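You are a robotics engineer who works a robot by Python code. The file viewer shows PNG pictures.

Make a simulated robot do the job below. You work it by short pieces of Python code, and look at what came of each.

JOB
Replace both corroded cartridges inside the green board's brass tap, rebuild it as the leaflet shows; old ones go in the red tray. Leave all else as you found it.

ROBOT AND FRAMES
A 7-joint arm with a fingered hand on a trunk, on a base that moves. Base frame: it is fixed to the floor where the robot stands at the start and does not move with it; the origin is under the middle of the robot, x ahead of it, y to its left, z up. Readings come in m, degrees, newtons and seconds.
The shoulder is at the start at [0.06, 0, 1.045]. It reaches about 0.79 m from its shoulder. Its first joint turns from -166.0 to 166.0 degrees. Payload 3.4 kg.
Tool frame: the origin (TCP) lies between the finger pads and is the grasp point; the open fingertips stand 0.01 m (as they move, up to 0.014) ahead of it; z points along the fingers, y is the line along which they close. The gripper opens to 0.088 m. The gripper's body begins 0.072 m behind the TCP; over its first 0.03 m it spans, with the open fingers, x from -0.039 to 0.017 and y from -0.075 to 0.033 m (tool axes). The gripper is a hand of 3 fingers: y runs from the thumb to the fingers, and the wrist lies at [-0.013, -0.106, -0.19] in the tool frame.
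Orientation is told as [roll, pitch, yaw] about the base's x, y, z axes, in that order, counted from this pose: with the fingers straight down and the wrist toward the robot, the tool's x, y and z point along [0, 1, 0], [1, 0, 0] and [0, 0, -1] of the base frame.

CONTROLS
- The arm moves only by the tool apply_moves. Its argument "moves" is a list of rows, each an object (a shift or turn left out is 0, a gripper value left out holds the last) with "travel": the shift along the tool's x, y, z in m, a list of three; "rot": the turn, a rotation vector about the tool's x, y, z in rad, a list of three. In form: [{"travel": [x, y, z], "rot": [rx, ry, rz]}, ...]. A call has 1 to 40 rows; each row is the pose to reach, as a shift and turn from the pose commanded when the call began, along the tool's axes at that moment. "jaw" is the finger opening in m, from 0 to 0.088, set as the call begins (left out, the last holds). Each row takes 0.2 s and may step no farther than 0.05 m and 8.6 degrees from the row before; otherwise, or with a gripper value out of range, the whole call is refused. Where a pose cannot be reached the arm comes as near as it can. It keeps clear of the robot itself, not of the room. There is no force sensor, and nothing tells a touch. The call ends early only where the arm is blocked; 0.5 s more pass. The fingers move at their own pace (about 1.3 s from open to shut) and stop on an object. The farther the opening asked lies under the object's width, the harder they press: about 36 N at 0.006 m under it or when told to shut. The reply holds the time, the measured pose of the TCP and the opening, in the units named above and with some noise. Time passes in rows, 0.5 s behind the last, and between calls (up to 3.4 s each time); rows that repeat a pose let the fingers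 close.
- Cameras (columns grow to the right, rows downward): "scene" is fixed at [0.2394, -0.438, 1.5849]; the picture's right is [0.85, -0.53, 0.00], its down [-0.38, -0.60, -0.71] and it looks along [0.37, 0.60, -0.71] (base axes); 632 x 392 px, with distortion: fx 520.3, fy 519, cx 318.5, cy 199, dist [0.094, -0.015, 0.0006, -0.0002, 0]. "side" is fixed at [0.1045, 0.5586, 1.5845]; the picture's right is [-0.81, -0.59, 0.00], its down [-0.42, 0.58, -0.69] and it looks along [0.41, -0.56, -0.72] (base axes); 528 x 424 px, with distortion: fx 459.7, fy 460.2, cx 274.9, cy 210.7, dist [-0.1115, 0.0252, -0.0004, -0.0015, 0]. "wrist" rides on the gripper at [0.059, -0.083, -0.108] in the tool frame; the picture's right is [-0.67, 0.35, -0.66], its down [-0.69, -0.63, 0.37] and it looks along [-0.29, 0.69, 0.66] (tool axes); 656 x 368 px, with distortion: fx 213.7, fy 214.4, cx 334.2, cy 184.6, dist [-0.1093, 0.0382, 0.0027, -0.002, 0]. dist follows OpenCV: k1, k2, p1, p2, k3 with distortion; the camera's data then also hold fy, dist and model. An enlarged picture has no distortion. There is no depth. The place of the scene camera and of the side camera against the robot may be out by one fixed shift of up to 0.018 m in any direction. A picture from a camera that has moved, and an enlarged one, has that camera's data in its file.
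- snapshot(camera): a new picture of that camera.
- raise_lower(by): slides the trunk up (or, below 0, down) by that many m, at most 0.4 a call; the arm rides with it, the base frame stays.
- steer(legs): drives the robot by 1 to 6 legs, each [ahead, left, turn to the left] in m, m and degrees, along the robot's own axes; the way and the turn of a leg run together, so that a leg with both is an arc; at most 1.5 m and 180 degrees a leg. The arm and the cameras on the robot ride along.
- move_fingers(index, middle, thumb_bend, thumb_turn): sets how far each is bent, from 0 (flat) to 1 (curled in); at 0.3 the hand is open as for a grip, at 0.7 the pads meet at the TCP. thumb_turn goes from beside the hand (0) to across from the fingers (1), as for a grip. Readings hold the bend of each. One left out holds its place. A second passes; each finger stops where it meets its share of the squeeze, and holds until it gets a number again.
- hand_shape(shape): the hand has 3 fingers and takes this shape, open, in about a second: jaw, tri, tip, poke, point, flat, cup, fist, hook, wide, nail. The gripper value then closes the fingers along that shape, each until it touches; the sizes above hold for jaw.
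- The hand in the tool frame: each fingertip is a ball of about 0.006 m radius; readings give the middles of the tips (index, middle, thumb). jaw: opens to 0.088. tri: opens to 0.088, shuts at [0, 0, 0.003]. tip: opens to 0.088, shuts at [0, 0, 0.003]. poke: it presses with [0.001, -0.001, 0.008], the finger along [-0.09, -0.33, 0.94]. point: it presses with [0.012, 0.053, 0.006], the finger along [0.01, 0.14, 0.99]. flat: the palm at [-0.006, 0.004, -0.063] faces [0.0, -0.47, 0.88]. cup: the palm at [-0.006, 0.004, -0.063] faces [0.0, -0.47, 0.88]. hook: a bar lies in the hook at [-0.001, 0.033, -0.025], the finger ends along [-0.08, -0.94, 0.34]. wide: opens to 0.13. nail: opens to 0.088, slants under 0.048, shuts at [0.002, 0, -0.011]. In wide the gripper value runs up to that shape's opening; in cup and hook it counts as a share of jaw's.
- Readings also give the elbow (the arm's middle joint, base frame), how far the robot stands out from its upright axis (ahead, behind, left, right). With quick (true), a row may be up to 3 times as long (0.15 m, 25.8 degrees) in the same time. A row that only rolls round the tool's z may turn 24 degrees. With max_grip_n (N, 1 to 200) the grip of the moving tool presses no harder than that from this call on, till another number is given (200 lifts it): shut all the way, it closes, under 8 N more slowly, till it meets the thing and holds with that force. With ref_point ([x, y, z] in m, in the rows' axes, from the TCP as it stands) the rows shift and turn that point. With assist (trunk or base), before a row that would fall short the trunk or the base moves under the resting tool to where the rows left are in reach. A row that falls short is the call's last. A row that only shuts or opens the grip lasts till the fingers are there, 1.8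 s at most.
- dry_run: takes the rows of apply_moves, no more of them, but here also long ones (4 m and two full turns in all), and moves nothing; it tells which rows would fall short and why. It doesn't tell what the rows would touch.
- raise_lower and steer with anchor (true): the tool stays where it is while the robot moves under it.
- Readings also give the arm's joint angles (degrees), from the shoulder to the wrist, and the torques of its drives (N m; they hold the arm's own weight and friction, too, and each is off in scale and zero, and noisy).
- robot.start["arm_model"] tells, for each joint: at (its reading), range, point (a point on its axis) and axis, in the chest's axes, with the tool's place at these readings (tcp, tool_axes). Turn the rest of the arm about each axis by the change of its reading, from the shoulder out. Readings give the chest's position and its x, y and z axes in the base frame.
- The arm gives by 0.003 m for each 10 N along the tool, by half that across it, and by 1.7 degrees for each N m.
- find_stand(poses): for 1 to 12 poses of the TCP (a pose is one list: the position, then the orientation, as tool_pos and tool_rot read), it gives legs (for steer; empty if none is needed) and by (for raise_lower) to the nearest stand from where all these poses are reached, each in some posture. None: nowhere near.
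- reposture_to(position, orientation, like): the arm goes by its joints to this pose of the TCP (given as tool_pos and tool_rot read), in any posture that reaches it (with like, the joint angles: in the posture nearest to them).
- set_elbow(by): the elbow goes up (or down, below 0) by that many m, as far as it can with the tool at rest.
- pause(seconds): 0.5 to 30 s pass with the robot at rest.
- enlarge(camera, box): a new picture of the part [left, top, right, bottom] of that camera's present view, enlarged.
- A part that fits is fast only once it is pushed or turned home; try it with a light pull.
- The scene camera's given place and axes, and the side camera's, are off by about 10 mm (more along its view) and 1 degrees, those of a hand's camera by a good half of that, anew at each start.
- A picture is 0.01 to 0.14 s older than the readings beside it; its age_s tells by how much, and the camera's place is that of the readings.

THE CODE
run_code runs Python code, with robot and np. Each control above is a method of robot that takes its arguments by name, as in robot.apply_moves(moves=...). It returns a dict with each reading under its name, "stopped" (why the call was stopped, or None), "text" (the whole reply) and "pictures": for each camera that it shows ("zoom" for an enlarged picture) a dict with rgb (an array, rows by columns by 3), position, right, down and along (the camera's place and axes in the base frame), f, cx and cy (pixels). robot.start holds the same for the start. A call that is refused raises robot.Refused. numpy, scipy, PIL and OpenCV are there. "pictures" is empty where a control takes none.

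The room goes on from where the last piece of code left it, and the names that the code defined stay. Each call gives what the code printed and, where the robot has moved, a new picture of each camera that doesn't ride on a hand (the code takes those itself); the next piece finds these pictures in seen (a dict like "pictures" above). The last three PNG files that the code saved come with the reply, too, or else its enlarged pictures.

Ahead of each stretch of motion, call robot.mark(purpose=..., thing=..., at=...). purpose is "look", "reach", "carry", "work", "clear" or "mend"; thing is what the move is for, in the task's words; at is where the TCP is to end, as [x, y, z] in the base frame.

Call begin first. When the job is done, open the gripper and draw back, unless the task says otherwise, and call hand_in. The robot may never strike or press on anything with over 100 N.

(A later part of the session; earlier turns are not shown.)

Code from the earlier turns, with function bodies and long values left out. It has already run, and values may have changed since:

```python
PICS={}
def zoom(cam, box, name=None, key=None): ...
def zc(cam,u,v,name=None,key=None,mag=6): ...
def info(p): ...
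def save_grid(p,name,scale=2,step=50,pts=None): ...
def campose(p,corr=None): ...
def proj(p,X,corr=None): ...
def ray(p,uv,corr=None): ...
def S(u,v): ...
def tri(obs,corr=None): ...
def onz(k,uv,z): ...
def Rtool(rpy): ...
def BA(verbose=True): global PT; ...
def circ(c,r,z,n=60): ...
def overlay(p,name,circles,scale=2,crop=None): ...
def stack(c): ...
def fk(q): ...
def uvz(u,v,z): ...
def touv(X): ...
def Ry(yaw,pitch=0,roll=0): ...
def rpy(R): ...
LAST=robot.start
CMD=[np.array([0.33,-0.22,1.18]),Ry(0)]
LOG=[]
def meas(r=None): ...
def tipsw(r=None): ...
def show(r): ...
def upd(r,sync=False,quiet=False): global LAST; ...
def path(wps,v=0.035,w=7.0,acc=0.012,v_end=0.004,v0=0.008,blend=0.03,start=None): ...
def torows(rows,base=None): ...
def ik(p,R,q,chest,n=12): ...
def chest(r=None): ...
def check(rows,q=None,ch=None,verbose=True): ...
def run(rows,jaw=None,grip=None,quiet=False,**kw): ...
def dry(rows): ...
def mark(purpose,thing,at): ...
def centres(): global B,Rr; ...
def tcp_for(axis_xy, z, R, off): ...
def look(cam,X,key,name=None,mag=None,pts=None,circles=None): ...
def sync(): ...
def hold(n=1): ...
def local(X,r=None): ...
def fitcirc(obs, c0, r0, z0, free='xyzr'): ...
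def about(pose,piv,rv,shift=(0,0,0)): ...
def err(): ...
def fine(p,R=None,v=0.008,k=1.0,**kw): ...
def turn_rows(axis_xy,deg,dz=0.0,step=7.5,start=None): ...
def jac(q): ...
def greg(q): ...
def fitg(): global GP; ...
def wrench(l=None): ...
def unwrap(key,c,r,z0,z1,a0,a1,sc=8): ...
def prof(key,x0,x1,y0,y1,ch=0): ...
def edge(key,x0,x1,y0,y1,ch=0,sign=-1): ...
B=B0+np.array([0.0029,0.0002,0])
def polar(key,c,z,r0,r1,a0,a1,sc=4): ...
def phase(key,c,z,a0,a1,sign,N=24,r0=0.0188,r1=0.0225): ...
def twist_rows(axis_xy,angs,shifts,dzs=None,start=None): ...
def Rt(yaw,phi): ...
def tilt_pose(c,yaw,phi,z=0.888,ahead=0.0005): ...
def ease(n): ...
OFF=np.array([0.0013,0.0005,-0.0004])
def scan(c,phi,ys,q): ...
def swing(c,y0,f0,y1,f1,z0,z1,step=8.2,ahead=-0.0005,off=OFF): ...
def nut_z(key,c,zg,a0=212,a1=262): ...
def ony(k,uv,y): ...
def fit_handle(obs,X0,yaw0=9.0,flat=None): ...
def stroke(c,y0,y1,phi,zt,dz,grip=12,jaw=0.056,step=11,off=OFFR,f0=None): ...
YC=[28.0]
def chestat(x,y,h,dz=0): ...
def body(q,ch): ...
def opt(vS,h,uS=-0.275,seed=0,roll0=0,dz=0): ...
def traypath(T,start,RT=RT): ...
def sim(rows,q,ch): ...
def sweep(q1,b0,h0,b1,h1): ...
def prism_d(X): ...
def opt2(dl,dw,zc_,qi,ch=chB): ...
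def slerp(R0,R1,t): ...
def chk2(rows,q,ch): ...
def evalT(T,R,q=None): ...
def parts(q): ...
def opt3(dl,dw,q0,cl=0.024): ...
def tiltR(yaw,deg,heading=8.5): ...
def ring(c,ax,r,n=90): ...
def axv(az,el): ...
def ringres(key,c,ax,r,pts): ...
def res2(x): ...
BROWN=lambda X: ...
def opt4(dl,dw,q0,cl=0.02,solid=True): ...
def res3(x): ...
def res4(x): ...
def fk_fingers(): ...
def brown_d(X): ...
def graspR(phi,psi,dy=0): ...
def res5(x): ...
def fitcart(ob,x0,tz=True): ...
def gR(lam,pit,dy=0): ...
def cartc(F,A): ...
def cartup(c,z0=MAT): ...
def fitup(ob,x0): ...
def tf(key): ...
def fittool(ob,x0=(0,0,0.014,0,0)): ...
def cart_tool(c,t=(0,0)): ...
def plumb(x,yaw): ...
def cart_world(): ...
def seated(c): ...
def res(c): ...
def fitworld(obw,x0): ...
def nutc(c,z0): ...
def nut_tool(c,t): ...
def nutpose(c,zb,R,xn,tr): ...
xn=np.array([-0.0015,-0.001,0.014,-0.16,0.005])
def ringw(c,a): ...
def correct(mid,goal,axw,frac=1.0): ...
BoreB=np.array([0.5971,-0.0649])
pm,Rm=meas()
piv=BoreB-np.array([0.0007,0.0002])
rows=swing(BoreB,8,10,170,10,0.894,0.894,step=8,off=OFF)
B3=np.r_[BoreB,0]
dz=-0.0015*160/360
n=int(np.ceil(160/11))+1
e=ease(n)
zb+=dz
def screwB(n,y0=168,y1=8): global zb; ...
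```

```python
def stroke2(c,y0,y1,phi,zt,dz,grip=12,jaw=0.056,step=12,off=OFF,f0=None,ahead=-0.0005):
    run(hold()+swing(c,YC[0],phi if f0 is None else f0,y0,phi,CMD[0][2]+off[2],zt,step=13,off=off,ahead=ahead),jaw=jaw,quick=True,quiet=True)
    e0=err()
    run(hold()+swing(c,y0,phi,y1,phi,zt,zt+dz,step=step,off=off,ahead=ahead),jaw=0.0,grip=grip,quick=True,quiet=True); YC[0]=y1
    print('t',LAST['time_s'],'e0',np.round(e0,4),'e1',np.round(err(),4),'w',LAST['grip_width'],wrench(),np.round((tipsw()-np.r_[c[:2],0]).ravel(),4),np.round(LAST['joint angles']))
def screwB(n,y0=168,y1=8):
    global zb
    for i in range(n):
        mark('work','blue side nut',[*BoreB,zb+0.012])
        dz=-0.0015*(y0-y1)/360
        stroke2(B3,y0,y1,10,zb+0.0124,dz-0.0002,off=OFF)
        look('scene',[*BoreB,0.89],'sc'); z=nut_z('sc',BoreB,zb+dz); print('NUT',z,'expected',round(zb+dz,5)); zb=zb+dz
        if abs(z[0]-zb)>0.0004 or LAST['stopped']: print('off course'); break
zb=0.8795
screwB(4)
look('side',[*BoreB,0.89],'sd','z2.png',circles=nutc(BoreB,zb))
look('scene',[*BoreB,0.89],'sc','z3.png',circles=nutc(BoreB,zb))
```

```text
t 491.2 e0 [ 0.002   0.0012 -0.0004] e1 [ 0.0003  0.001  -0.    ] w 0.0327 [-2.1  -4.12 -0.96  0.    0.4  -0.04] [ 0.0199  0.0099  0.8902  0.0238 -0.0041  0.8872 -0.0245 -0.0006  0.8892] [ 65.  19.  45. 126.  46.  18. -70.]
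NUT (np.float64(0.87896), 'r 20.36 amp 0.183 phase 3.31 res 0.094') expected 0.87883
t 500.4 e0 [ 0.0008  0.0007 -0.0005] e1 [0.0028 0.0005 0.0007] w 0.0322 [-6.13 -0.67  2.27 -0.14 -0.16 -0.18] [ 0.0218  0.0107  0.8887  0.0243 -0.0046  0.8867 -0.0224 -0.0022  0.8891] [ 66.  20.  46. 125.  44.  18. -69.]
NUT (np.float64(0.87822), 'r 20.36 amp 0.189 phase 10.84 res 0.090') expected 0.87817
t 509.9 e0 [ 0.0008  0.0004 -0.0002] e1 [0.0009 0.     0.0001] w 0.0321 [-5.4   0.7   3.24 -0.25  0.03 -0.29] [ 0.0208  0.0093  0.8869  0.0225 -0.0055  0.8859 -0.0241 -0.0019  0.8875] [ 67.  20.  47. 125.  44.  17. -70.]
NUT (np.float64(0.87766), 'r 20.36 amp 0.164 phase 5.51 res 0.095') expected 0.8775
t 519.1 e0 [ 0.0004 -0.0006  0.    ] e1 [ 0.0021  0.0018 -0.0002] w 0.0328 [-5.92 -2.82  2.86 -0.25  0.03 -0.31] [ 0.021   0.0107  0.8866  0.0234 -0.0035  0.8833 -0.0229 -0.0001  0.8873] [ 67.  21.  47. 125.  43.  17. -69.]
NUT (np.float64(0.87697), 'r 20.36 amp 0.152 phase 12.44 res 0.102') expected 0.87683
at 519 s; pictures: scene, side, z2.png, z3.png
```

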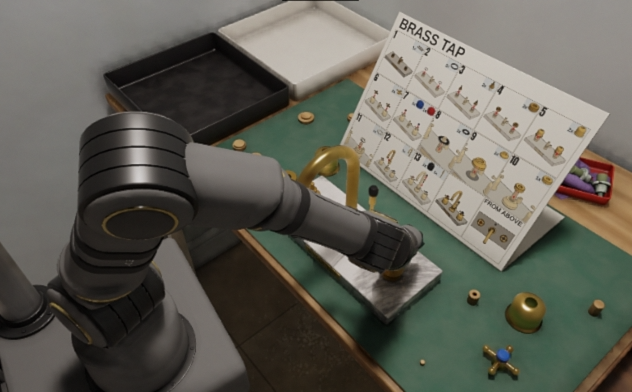

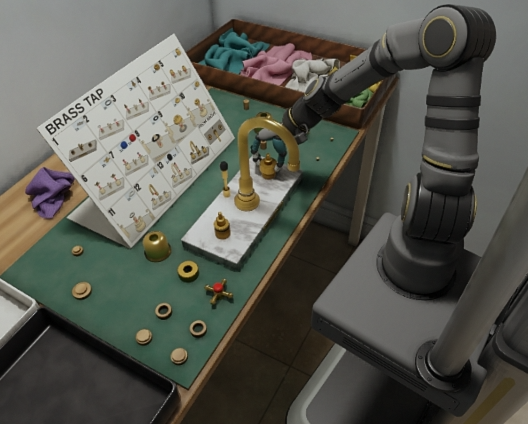

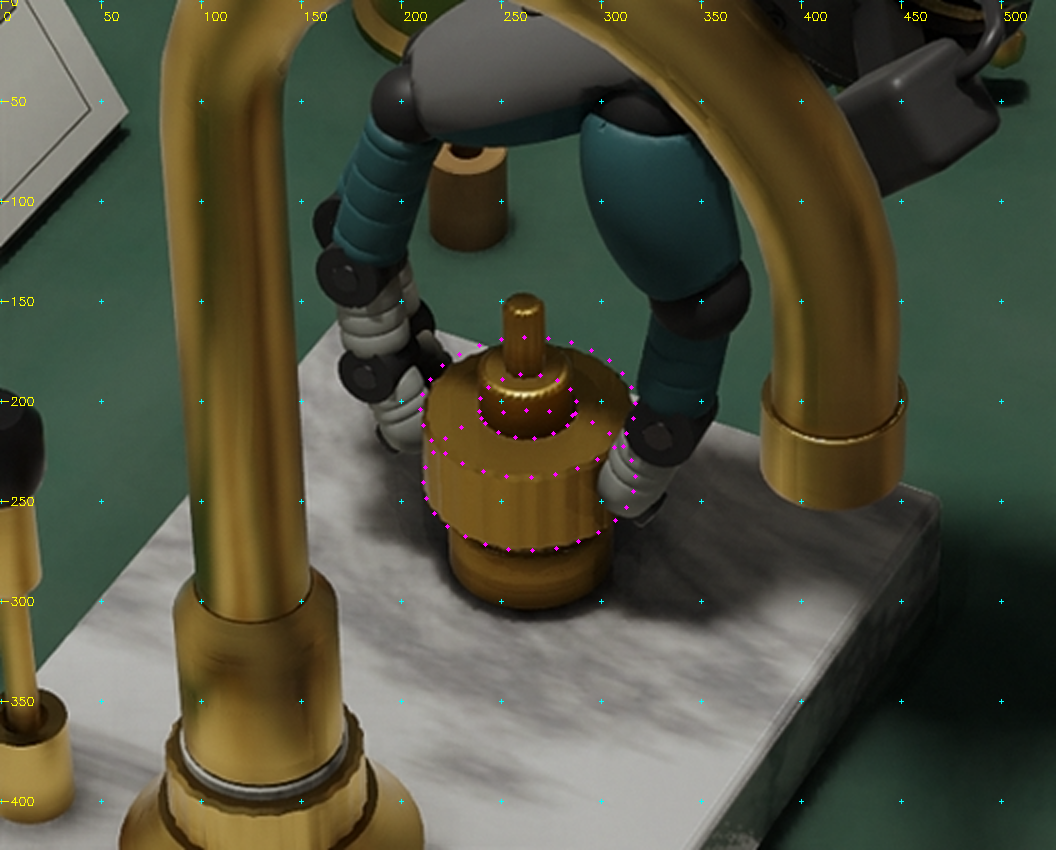

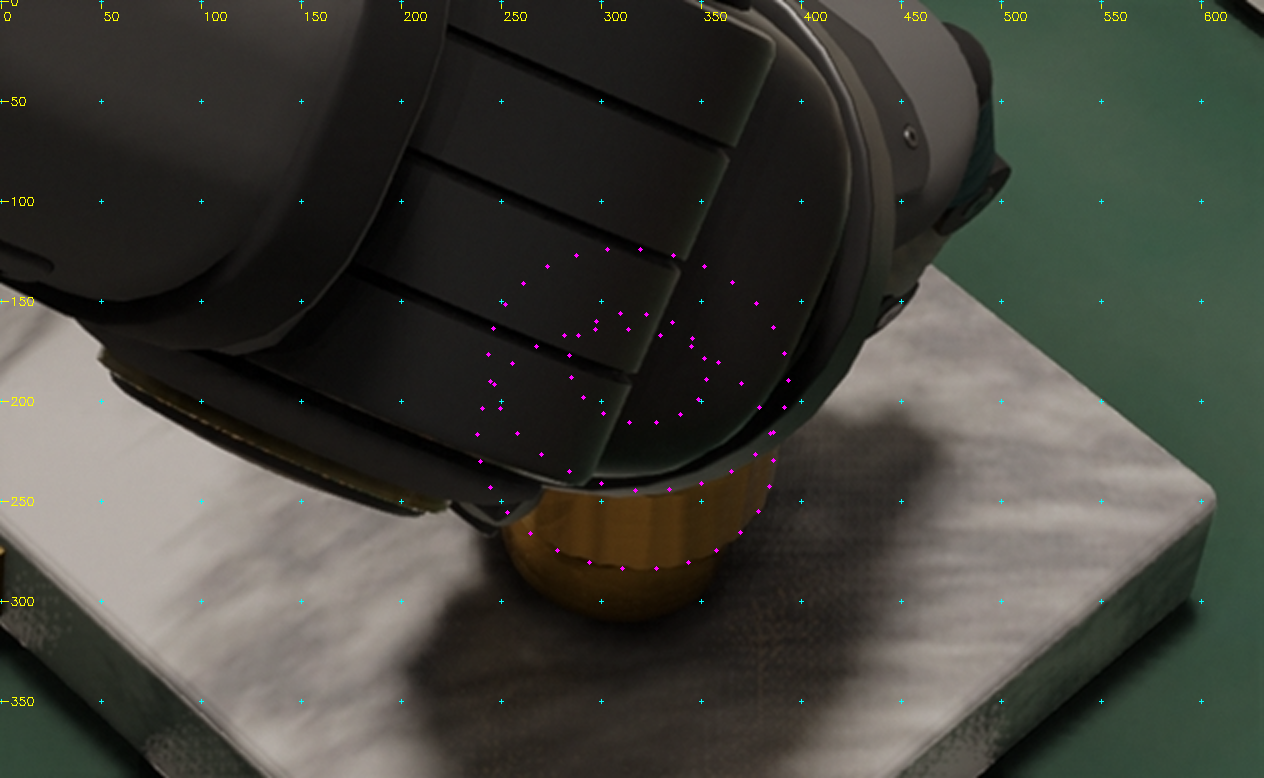

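```python
print([k for k in PICS.keys()])
OFF=np.array([0.0006,0.0004,-0.0004])
zb=0.87693
screwB(2)
look('side',[*BoreB,0.89],'sd','z2.png',circles=nutc(BoreB,zb))
look('scene',[*BoreB,0.89],'sc','z3.png',circles=nutc(BoreB,zb))
print(nut_z('sc',B,zb),B)
```

```text
['sc_blue0', 'si_blue0', 'si_red0', 'sc_red0', 'sc_cart0', 'si_cartA0', 'si_cartB0', 'sc_peg0', 'si_peg0', 'sc_hand0', 'si_hand0', 'w0a', 'w0b', 'scene0', 'side0', 'wrist0', 'sc_tray0', 'w0c', 'si_body', 'sc_body', 'w_full', 'sc_hand1', 'si_hand1', 'w1', 'w2', 'si2', 'sc2', 'w3', 'si3', 'w4', 'si4', 'w5', 'si5', 'sc5', 'w6', 'si6', 'w7', 'sc7', 'sc8', 'si8', 'sc9', 'si9', 'si9b', 'w10', 'sc10', 'w11', 'si11', 'w12', 'si12', 'sc12', 'si13', 'w13', 'si13r', 'si14', 'w14', 'si15', 'w16', 'si16', 'w17', 'si17', 'w18', 'si18', 'si19', 'si20', 'w20', 'si21', 'si22', 'sc22', 'si22r', 'si23', 'w23', 'w24', 'si24', 'sc24', 'w25', 'si25', 'sc25', 'w26', 'si26', 'sc26', 'w27', 'si27', 'sc27', 'w28', 'si28', 'sc28', 'w29', 'si29', 'sc30', 'si30', 'sc31', 'sc32', 'w32', 'sc33', 'w33', 'sc34', 'w34', 'sc35', 'w35', 'si36', 'si36b', 'sc36', 'si_plat', 'sc_plat', 'w37', 'sc37', 'sc37n', 'w38', 'si38', 'sc38', 'w39', 'si39', 'sc39', 'w40', 'sc40', 'w41', 'si41', 'si42', 'sc42', 'si42r', 'w43', 'sc43', 'w57', 'si57', 'sc57', 'sc58a', 'sc58b', 'w58', 'sc59', 'si59', 'sc60_0', 'sc60_1', 'sc60_2', 'sc60_3', 'sc60_4', 'si60', 'sc61_0', 'sc61_1', 'sc61_2', 'si61', 'sc62', 'si62', 'w62', 'sc63', 'w63', 'sc_tray', 'si_tray', 'sc65', 'si65', 'w65', 'sc66', 'si66', 'w66', 'sc67', 'si67', 'w67', 'sc70', 'si70', 'w70', 'sc71', 'w71f', 'w71', 'w71b', 'sc72', 'w72', 'sc73', 'w73', 'sc74', 'w74', 'sc75t', 'si75', 'w75', 'si76', 'w76', 'sc76', 'sc77', 'w77', 'w78f', 'si78', 'sc78', 'sc79', 'w80f', 'w80', 'sc80', 'w80c', 'w81', 'w82', 'w82b',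 'w83', 'sc83', 'w84a', 'w84', 'sc84', 'w85f', 'w85', 'w86f', 'w86', 'w87', 'w88a', 'w88', 'w89f', 'w89', 'w90f', 'w90', 'w91', 'w92', 'w93a', 'w93', 'w94', 'sc95', 'w95', 'sc96', 'w96', 'sc97', 'w97', 'sc98', 'si98', 'sc98t', 'sc99', 'si99', 'w99', 'w100', 'w99T', 'w100T', 'w101', 'sc101', 'w102', 'sc102', 'w102T', 'w103', 'sc103', 'w103T', 'w104', 'w104T', 'w105', 'sc105', 'w106', 'w106T', 'sc106', 'w107', 'w107T', 'w108', 'w108T', 'sc108', 'w109', 'w109T', 'sc109', 'w110', 'w110T', 'sc110', 'sc111', 'si111', 'w111', 'w111T', 'sc112', 'si112', 'sc113', 'si113', 'sc114r', 'w114', 'w114T', 'si114', 'w', 'wT', 'sd', 'sc']
t 528.4 e0 [ 0.0006 -0.0009  0.0024] e1 [0.0004 0.0004 0.0002] w 0.0327 [-4.2  -2.4   2.43 -0.22  0.   -0.27] [ 0.0208  0.0088  0.8859  0.024  -0.0052  0.8841 -0.0233 -0.0023  0.8871] [ 68.  21.  48. 126.  43.  17. -69.]
NUT (np.float64(0.87632), 'r 20.36 amp 0.180 phase 5.54 res 0.090') expected 0.87626
t 537.6 e0 [ 0.0005 -0.0008 -0.0003] e1 [ 0.0006 -0.0003 -0.0002] w 0.0328 [-4.28 -3.48  1.38 -0.29  0.23 -0.26] [ 0.0212  0.0093  0.8843  0.0235 -0.0059  0.8836 -0.0241 -0.002   0.8856] [ 67.  21.  48. 125.  42.  17. -67.]
NUT (np.float64(0.87552), 'r 20.36 amp 0.210 phase 2.14 res 0.065') expected 0.8756
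(np.float64(0.87568), 'r 20.36 amp 0.208 phase 2.88 res 0.063') [ 0.5968 -0.0649  0.9197]
at 538 s; pictures: scene, side, z2.png, z3.png
```

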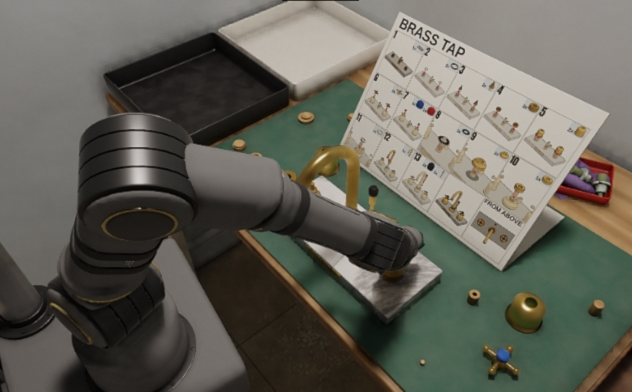

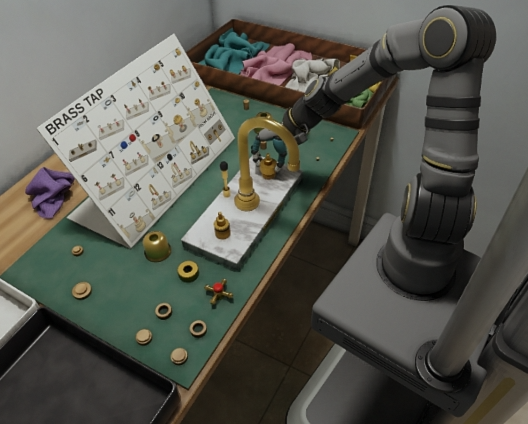

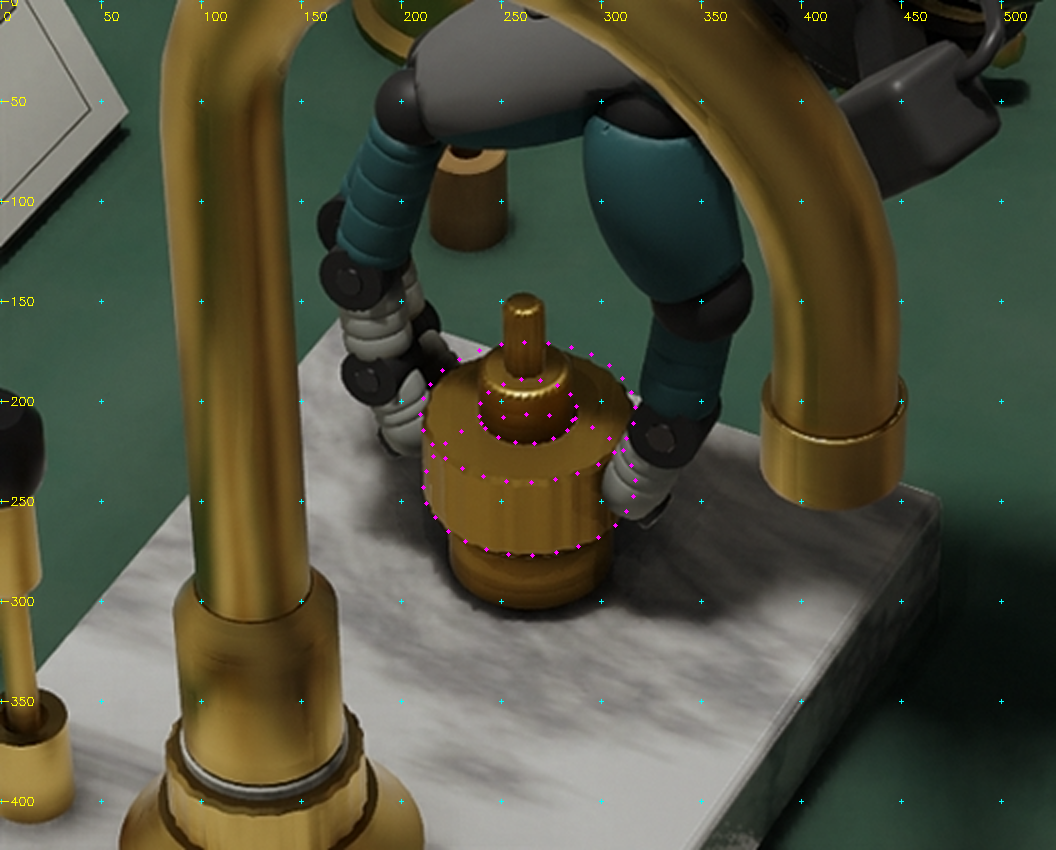

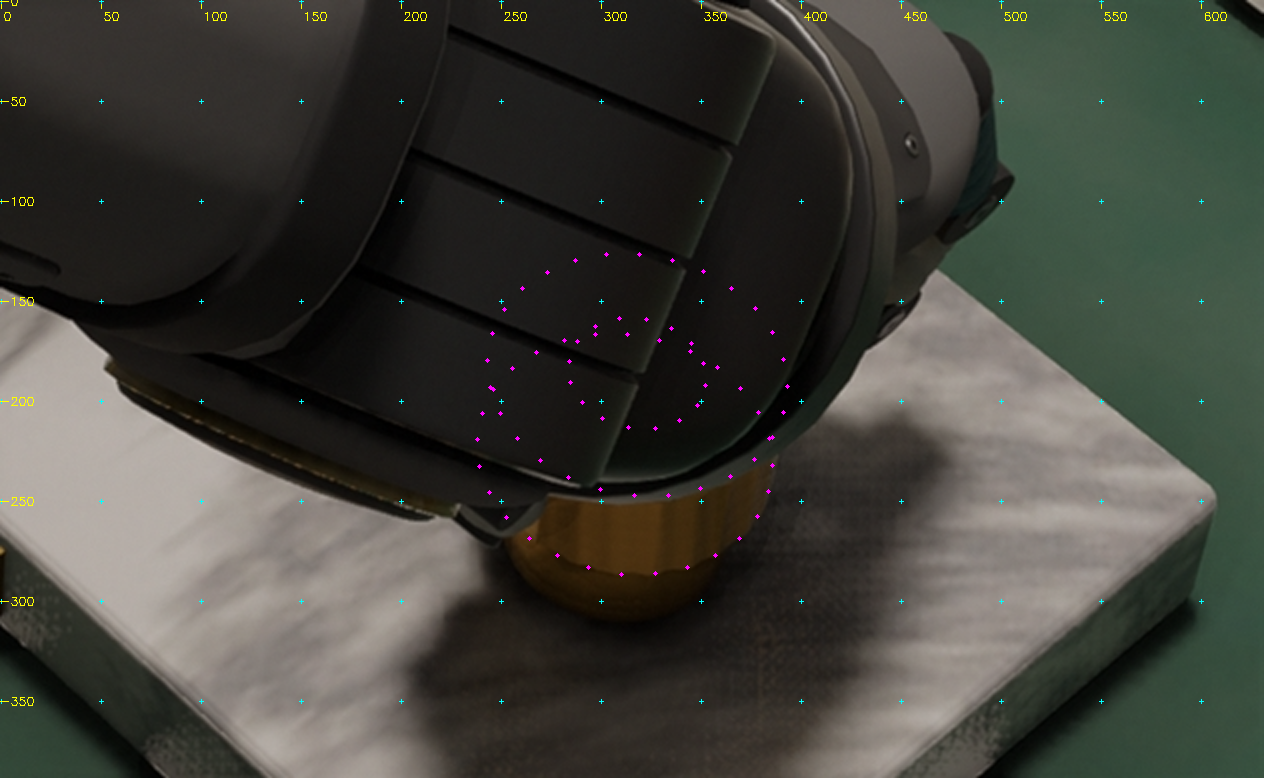

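```python
for k in ['sc30','sc31','sc32','sc33','sc34','sc35','sc36','sc37','sc37n','sc38','sc39','sc40','sc42','sc43','sc57','sc58a','sc58b','sc59','sc60_0','sc60_1','sc60_2','sc60_3','sc60_4','sc61_0','sc61_1','sc61_2','sc']:
    try:
        zg=0.8755 if not k.startswith('sc6') else 0.878
        print(k,nut_z(k,BoreB,zg))
    except Exception as e: print(k,'x',str(e)[:40])
for l in LOG:
    if 60<l['time_s']<112: print(l['time_s'],l['tool_pos'],l['tool_rot'],l['grip_width'],np.round(l['joint angles']),wrench(l))
```

```text
sc30 (np.float64(0.87626), 'r 20.36 amp 0.172 phase 0.04 res 0.103')
sc31 (np.float64(0.87685), 'r 20.35 amp 0.206 phase 6.96 res 0.084')
sc32 (np.float64(0.87792), 'r 20.30 amp 0.173 phase 11.85 res 0.063')
sc33 (np.float64(nan), 'r nan amp nan phase nan res nan')
sc34 (np.float64(nan), 'r nan amp nan phase nan res nan')
sc35 (np.float64(nan), 'r nan amp nan phase nan res nan')
sc36 (np.float64(0.8758), 'r 20.30 amp 0.143 phase 13.19 res 0.519')
sc37 (np.float64(nan), 'r nan amp nan phase nan res nan')
sc37n (np.float64(nan), 'r nan amp nan phase nan res nan')
sc38 (np.float64(nan), 'r nan amp nan phase nan res nan')
sc39 (np.float64(nan), 'r nan amp nan phase nan res nan')
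sc40 (np.float64(nan), 'r nan amp nan phase nan res nan')
sc42 (np.float64(nan), 'r nan amp nan phase nan res nan')
sc43 (np.float64(nan), 'r nan amp nan phase nan res nan')
sc57 (np.float64(nan), 'r nan amp nan phase nan res nan')
sc58a (np.float64(nan), 'r nan amp nan phase nan res nan')
sc58b (np.float64(nan), 'r nan amp nan phase nan res nan')
sc59 (np.float64(nan), 'r nan amp nan phase nan res nan')
sc60_0 (np.float64(nan), 'r nan amp nan phase nan res nan')
sc60_1 (np.float64(nan), 'r nan amp nan phase nan res nan')
sc60_2 (np.float64(nan), 'r nan amp nan phase nan res nan')
sc60_3 (np.float64(nan), 'r nan amp nan phase nan res nan')
sc60_4 (np.float64(nan), 'r nan amp nan phase nan res nan')
sc61_0 (np.float64(nan), 'r nan amp nan phase nan res nan')
sc61_1 (np.float64(nan), 'r nan amp nan phase nan res nan')
sc61_2 (np.float64(nan), 'r nan amp nan phase nan res nan')
sc (np.float64(0.87551), 'r 20.36 amp 0.208 phase 2.29 res 0.063')
61.0 [0.5977, -0.0634, 0.8898] [0.0, 0.0, 105.6] 0.0252 [  26.   40.    7.   85.   26.   80. -135.] [ 1.71 -3.25 -0.97  0.27  0.56  0.11]
62.4 [0.6017, -0.0603, 0.8889] [-0.2, 0.1, 140.6] 0.023 [  20.   48.   10.   71.    9.   95. -154.] [-4.14 -6.88  2.01  0.14  0.3   0.39]
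64.0 [0.5997, -0.062, 0.8908] [0.1, 0.3, 141.3] 0.0626 [  20.   48.   10.   71.    9.   95. -154.] [ 0.03  0.4   0.98  0.08  0.04 -0.05]
69.3 [0.5952, -0.0663, 0.8892] [55.1, 0.0, -24.6] 0.0633 [ 40.  26.   4. 133. 108.  53. -91.] [-1.89  1.02  1.81  0.03  0.15 -0.29]
70.1 [0.5975, -0.0659, 0.8876] [55.2, 0.0, -24.6] 0.0472 [ 40.  26.   4. 133. 109.  52. -91.] [-1.31 -0.45  0.3   0.33 -0.09  0.07]
71.5 [0.5988, -0.0653, 0.8875] [55.2, -0.2, -24.3] 0.0255 [ 40.  26.   4. 133. 109.  52. -91.] [-1.71 -2.21 -1.69  0.44  0.03  0.21]
73.3 [0.5967, -0.0624, 0.8864] [54.8, -0.3, 8.4] 0.0244 [ 38.  40.   1. 106.  71.  69. -76.] [-3.03 -4.1   0.32 -0.14  0.15 -0.33]
75.3 [0.5956, -0.0627, 0.8886] [55.0, 0.0, 56.1] 0.0285 [ 29.  65.   3.  58.  42. 103. -71.] [ 2.59 -6.68  1.44 -0.04  0.29  0.02]
76.8 [0.5968, -0.0643, 0.8884] [55.0, 0.0, 56.1] 0.055 [ 29.  65.   3.  57.  42. 104. -70.] [-0.61  0.19  0.87 -0.2   0.17  0.  ]
79.4 [0.5971, -0.0644, 0.8889] [10.0, -0.1, 8.2] 0.0552 [ 24.  14.   1. 126.  68.  28. -87.] [-0.73  0.98  1.72 -0.23  0.11 -0.08]
81.3 [0.5975, -0.0645, 0.889] [9.9, -0.2, 8.2] 0.0333 [ 24.  14.   1. 126.  68.  27. -87.] [-0.68  0.02  0.3   0.09  0.13  0.08]
86.0 [0.596, -0.0652, 0.892] [9.9, -0.2, 163.5] 0.0319 [  11.   50.    9.   67.   -6.  101. -162.] [-1.92  0.51  4.69  0.04  0.28 -0.12]
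87.4 [0.5957, -0.0655, 0.8923] [9.9, -0.1, 163.4] 0.0571 [  11.   50.    9.   67.   -6.  102. -162.] [ 0.54  0.66  0.76  0.16  0.17 -0.18]
90.6 [0.5955, -0.0643, 0.8884] [10.0, -0.1, 8.2] 0.057 [ 24.  14.   1. 126.  69.  27. -87.] [-0.6   0.07  3.42 -0.17  0.62  0.01]
92.3 [0.5967, -0.0642, 0.8894] [10.0, -0.2, 8.3] 0.0344 [ 24.  14.   1. 126.  68.  27. -87.] [-1.46 -1.    1.28  0.07  0.24  0.08]
96.1 [0.596, -0.0663, 0.8918] [9.9, 0.2, 163.4] 0.0326 [  11.   50.    9.   67.   -6.  101. -162.] [ 0.63 -1.64  3.46 -0.03 -0.32  0.  ]
97.5 [0.5965, -0.0666, 0.8922] [10.0, 0.2, 163.2] 0.0566 [  11.   50.    9.   67.   -6.  102. -162.] [-0.8   1.04  0.71  0.1  -0.05 -0.15]
100.8 [0.5968, -0.0653, 0.8897] [10.3, -0.2, 8.4] 0.057 [ 26.  14.   4. 126.  68.  27. -86.] [-0.09 -0.26  1.98 -0.04  0.45  0.08]
102.5 [0.5973, -0.0649, 0.8896] [10.3, -0.1, 8.5] 0.0342 [ 26.  14.   4. 125.  68.  27. -86.] [-3.92 -1.88  4.55  0.02  0.39  0.05]
106.2 [0.5958, -0.0647, 0.8918] [9.6, -0.1, 163.3] 0.0311 [  13.   50.   11.   67.   -8.  102. -162.] [-2.2   3.02  5.62 -0.08 -0.34  0.09]
107.6 [0.5947, -0.0633, 0.8926] [9.6, 0.0, 163.3] 0.058 [  13.   50.   11.   67.   -8.  102. -162.] [-0.27  0.85  0.59  0.12  0.03 -0.18]
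110.9 [0.5958, -0.064, 0.8907] [10.1, -0.1, 8.4] 0.0573 [ 26.  14.   3. 126.  68.  27. -86.] [-0.6  -0.04  2.03 -0.09  0.3   0.05]
at 538 s; pictures: none, as the robot has not moved
```

```python
OFF0=np.array([0.0010,0.0004,-0.0004])
r1=swing(B3,8,10,50,55,CMD[0][2],0.8877,step=8,ahead=0.0005,off=OFF0)
r2=swing(B3,50,55,-22,55,0.8877,0.8875,step=7,ahead=0.0005,off=OFF0)
check(r1+r2); print(sim(r1+r2,np.array(LAST['joint angles']),chest())[::2]); dry(r1+r2)
```

```text
rows 21 clear {'spout': (0.029, 0, 9), 'leaf': (0.108, 8, 5), 'knob': (0.06, 8, 1)} ikerr 0.0002 q [ 96.  52.  61. 131.  84.  18. -94.] elbow [ 0.2065 -0.2159  1.1941]
[[ 69.  23.  48. 123.  41.  21. -70.   0.]
 [ 67.  34.  43. 112.  34.  39. -70.   0.]
 [ 61.  45.  38.  97.  27.  57. -66.   0.]
 [ 55.  57.  36.  79.  22.  76. -62.   0.]
 [ 48.  67.  35.  64.  20.  91. -58.   0.]
 [ 54.  62.  35.  74.  24.  81. -58.   0.]
 [ 61.  56.  37.  88.  31.  69. -58.   0.]
 [ 69.  51.  39. 100.  40.  57. -61.   0.]
 [ 77.  47.  43. 112.  50.  44. -66.   0.]
 [ 86.  46.  51. 123.  65.  31. -76.   0.]
 [ 96.  52.  61. 131.  84.  18. -94.   0.]]
dry: every row is in reach
fingertips at the last pose, as now bent (base frame): [[0.619, -0.068, 0.891], [0.615, -0.077, 0.879], [0.575, -0.055, 0.888]]
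at 538 s; pictures: scene, side
```

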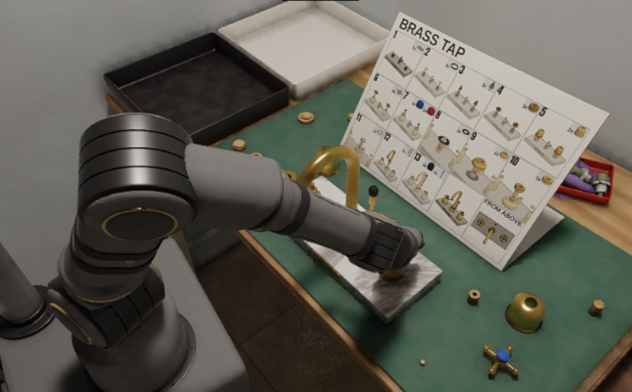

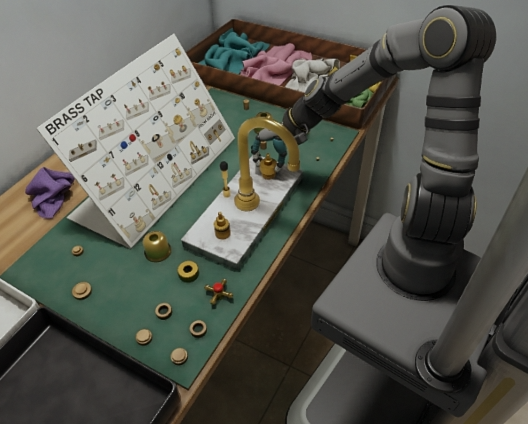

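```python
mark('work','blue side nut',r1[-1][0])
run(hold()+swing(B3,8,10,50,55,CMD[0][2],0.8877,step=10,ahead=0.0005,off=OFF0),jaw=0.06,quick=True); YC[0]=50
run(hold(),jaw=0.0,grip=200); print(wrench(),np.round(tipsw()-B3,4))
look('scene',[*BoreB,0.89],'sa'); print(nut_z('sa',BoreB,0.8755))
pm,Rm=meas(); look('wrist',pm,'wa','z1.png',mag=3)
run(swing(B3,50,55,14,55,0.8877,0.8876,step=5,ahead=0.0005,off=OFF0)); YC[0]=14; print(wrench(),np.round(tipsw()-B3,4))
look('scene',[*BoreB,0.89],'sc','z3.png',circles=nutc(BoreB,0.8755)); print(nut_z('sc',BoreB,0.8755))
pm,Rm=meas(); look('wrist',pm,'wb','z2.png',mag=3)
```

```text
t 541.0 stop None pos [ 0.5967 -0.0665  0.8872] rot [54.7, 0.3, 50.1] err mm [ 0.2 -0.9 -0.9] w 0.0618
  tips [[0.0053, 0.0359, 0.0041], [-0.0093, 0.0363, 0.0026], [-0.0001, -0.0372, 0.0026]] q [48.1, 67.1, 34.5, 63.4, 19.7, 91.1, -58.3] tq [-0.25, -12.67, 2.97, -3.73, 0.48, 0.42, 0.05] elbow [0.3793, -0.1694, 1.1226]
t 542.8 stop None pos [ 0.5958 -0.0653  0.8879] rot [54.7, 0.3, 50.1] err mm [-0.7  0.3 -0.2] w 0.0324
  tips [[0.003, 0.0229, 0.0028], [-0.0094, 0.0236, 0.0033], [0.0002, -0.022, 0.0023]] q [48.2, 67.0, 34.5, 63.6, 19.7, 91.1, -58.2] tq [0.87, -13.65, 2.99, -3.77, 0.47, -0.12, 0.02] elbow [0.383, -0.1747, 1.1177]
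[-0.95  0.09  0.87 -0.47 -0.05 -0.38] [[ 0.0103  0.0197  0.8886]
 [ 0.0159  0.0159  0.8782]
 [-0.0169 -0.016   0.8868]]
(np.float64(0.87509), 'r 20.42 amp 0.130 phase 5.33 res 0.383')
t 545.1 stop None pos [ 0.5961 -0.0651  0.8877] rot [55.0, 0.1, 14.1] err mm [-0.1  0.7 -0.3] w 0.0273
  tips [[0.0042, 0.0225, 0.0031], [-0.0094, 0.0236, 0.0033], [-0.0006, -0.0221, 0.003]] q [67.8, 50.8, 38.3, 99.8, 40.0, 56.9, -60.5] tq [1.02, -11.02, 3.22, -3.53, 0.61, 0.05, -0.01] elbow [0.3007, -0.195, 1.1899]
[-0.65 -0.78  1.86 -0.23  0.14 -0.28] [[ 0.0196  0.0101  0.8893]
 [ 0.0225  0.0029  0.8781]
 [-0.023  -0.0035  0.8855]]
(np.float64(0.87618), 'r 20.25 amp 0.202 phase 14.97 res 0.429')
at 545 s; pictures: scene, side, z1.png, z3.png, z2.png
```

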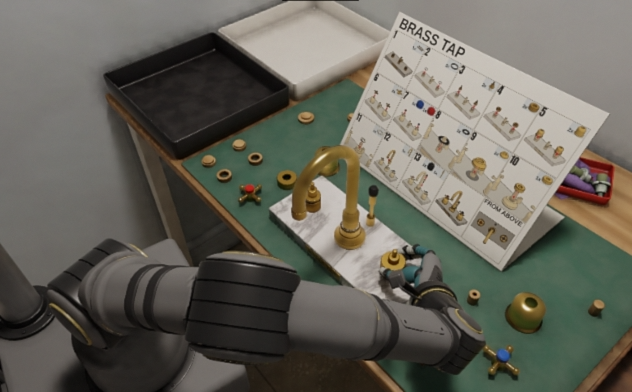

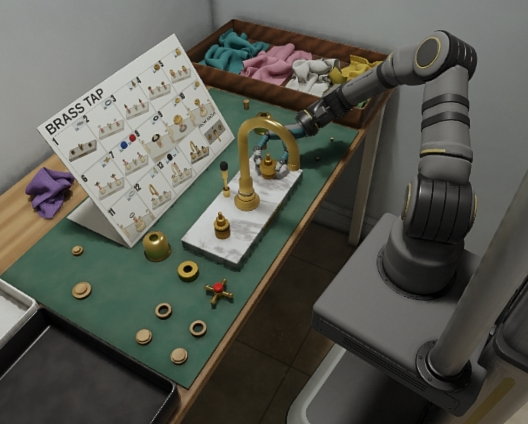

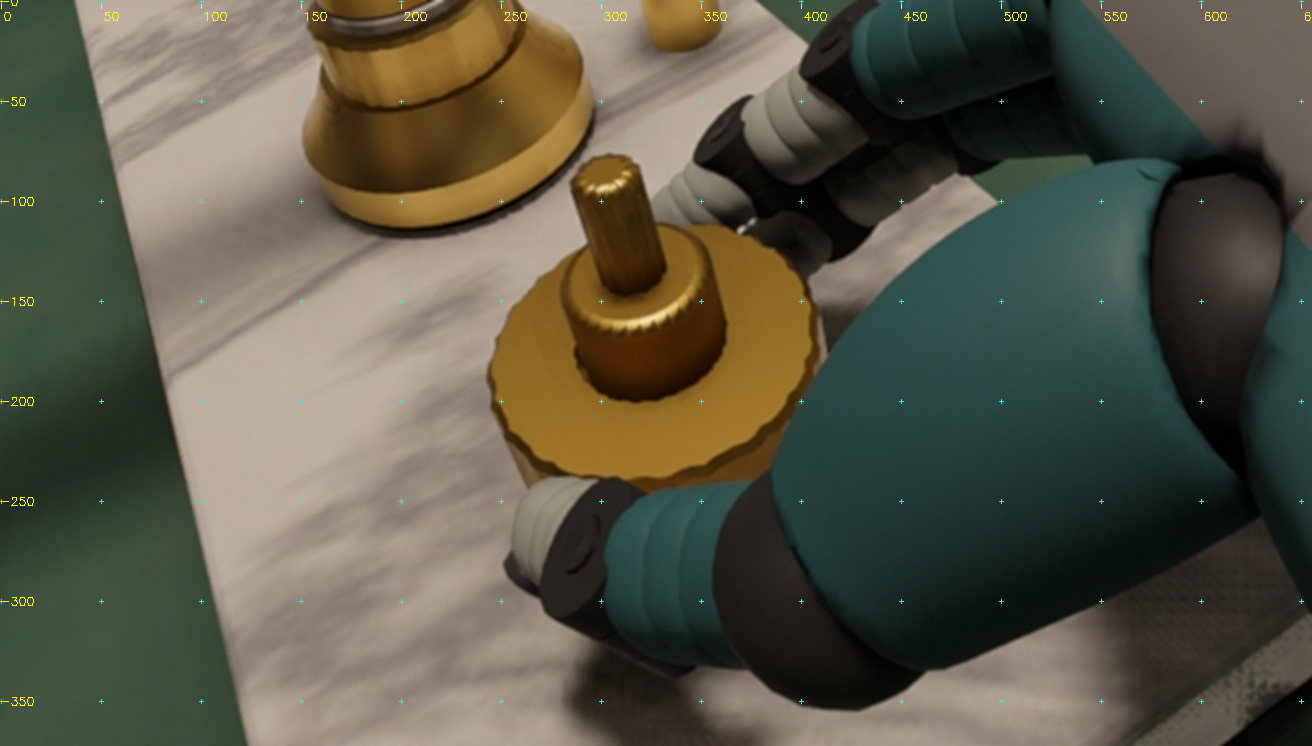

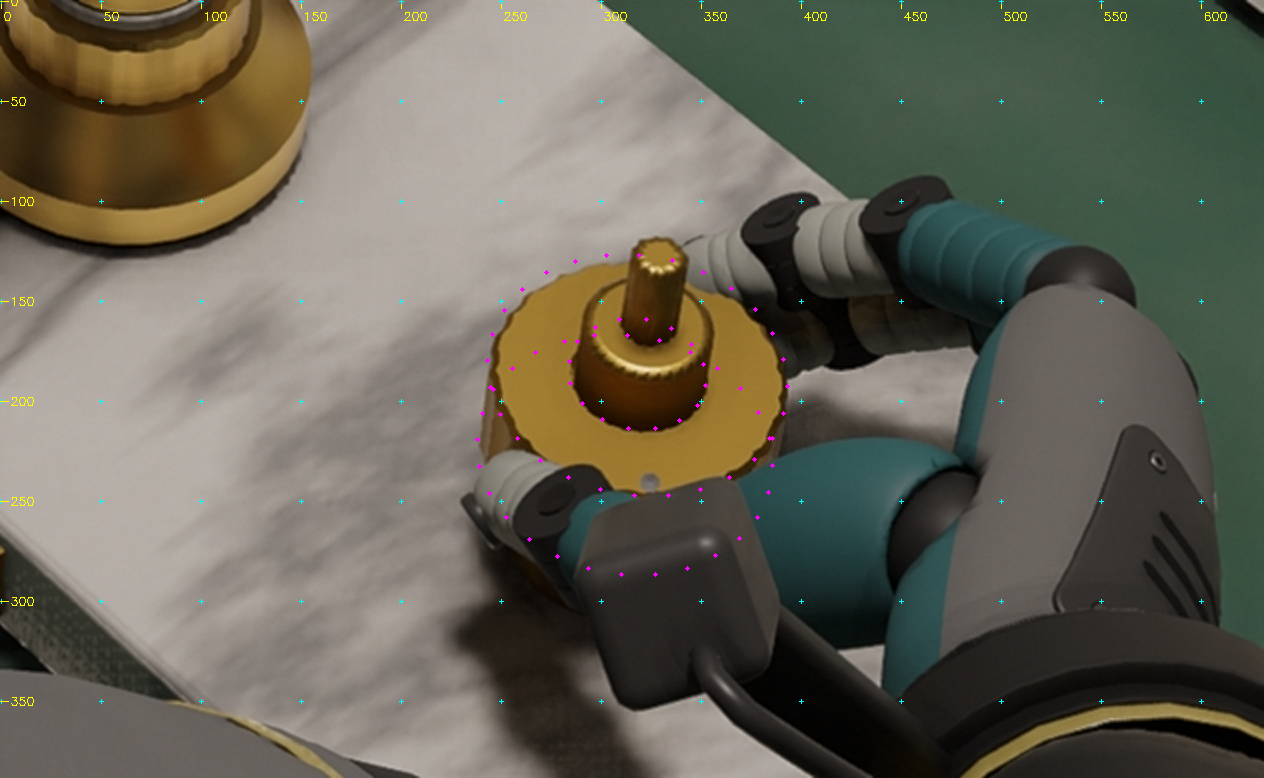

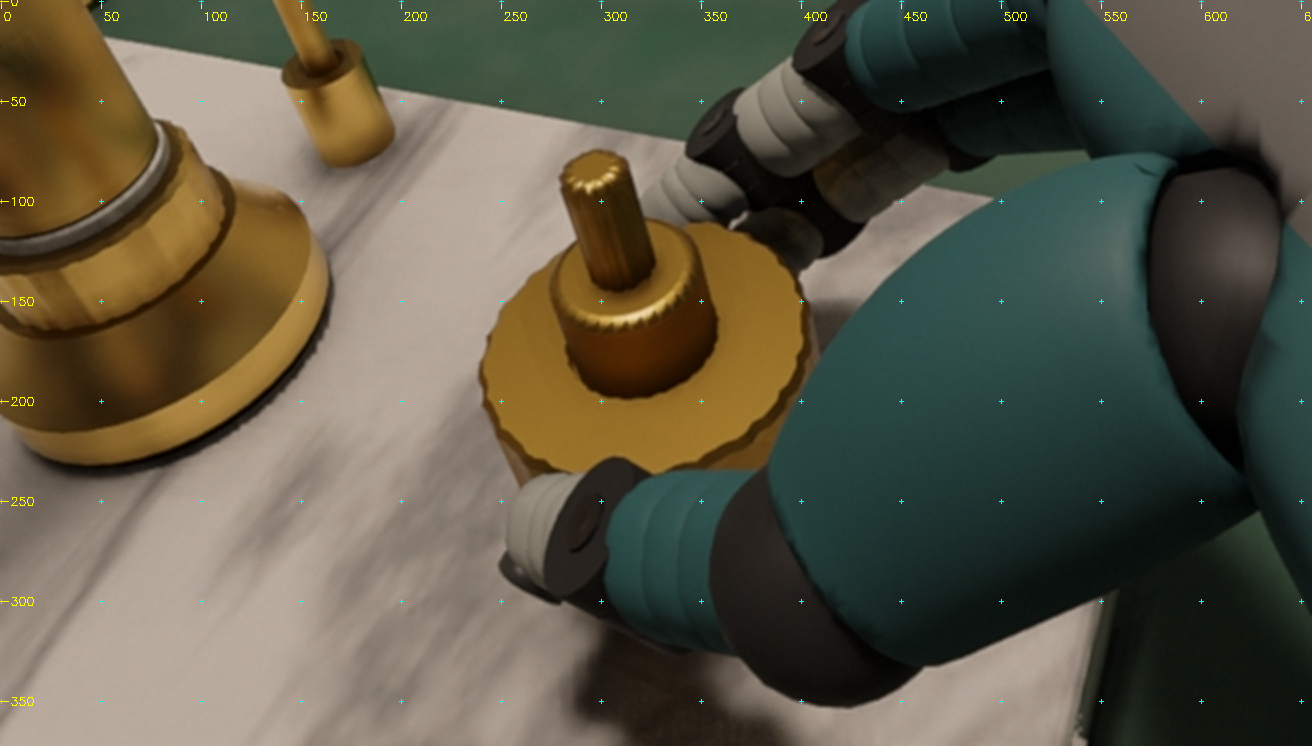

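```python
for k in ['sa','sc']:
    for sg in (1,-1):
        try: print(k,sg,phase(k,BoreB,0.8930,90,165,sg))
        except Exception as e: print(k,e)
save_grid(PICS['sa'],'z1.png')
```

```text
sa 1 r 20.09 amp 0.109 phase 3.39 res 0.258
sa -1 r 19.17 amp 0.118 phase 14.41 res 0.074
sc 1 r 20.12 amp 0.186 phase 10.62 res 0.209
sc -1 r 19.12 amp 0.110 phase 9.63 res 0.087
at 545 s; pictures: z1.png
```

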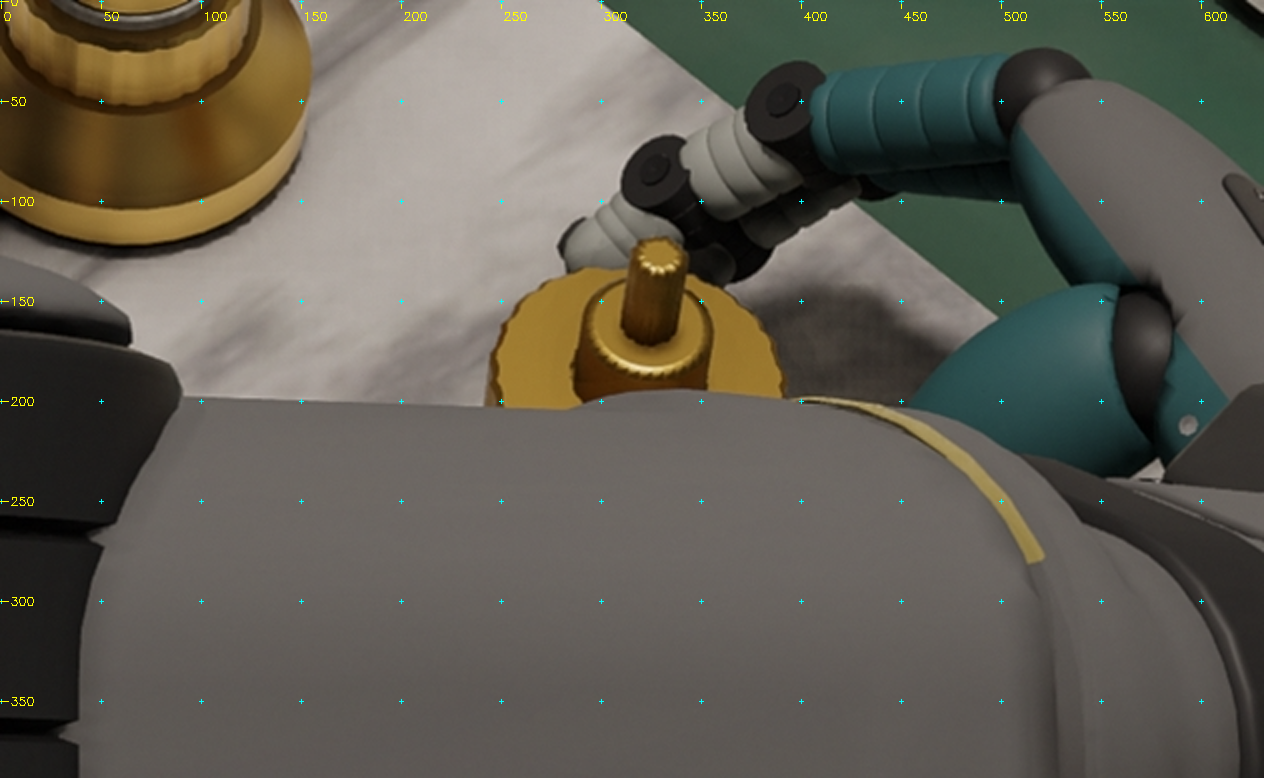

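```python
run(swing(B3,14,55,-23,55,0.8876,0.8874,step=5,ahead=0.0005,off=OFF0)); YC[0]=-23; print(wrench(),np.round(tipsw()-B3,4))
look('scene',[*BoreB,0.89],'sb','z3.png',circles=nutc(BoreB,0.8755)); print(nut_z('sb',BoreB,0.8755))
pm,Rm=meas(); look('wrist',pm,'wc','z2.png',mag=3)
for sg in (1,-1): print(phase('sb',BoreB,0.8930,90,150,sg))
look('side',[*BoreB,0.89],'sd','z1.png',circles=nutc(BoreB,0.8755))
```

```text
t 547.7 stop None pos [ 0.595  -0.0653  0.8875] rot [54.8, 0.1, -22.8] err mm [-0.9  0.5 -0.3] w 0.0265
  tips [[0.0079, 0.023, 0.0024], [-0.0097, 0.0241, 0.0029], [-0.0006, -0.0221, 0.003]] q [97.4, 53.0, 62.5, 131.5, 86.5, 15.6, -96.6] tq [0.57, -6.28, 5.61, -2.46, 0.36, 1.29, 0.17] elbow [0.2024, -0.2186, 1.1883]
[ 0.25 -1.41  5.05  0.37  0.22  0.36] [[ 0.0216 -0.0033  0.8925]
 [ 0.0189 -0.0127  0.8779]
 [-0.0217  0.0101  0.8853]]
(np.float64(nan), 'r nan amp nan phase nan res nan')
r 19.82 amp 0.145 phase 7.87 res 0.079
r 19.12 amp 0.116 phase 6.05 res 0.046
at 548 s; pictures: scene, side, z3.png, z2.png, z1.png
```

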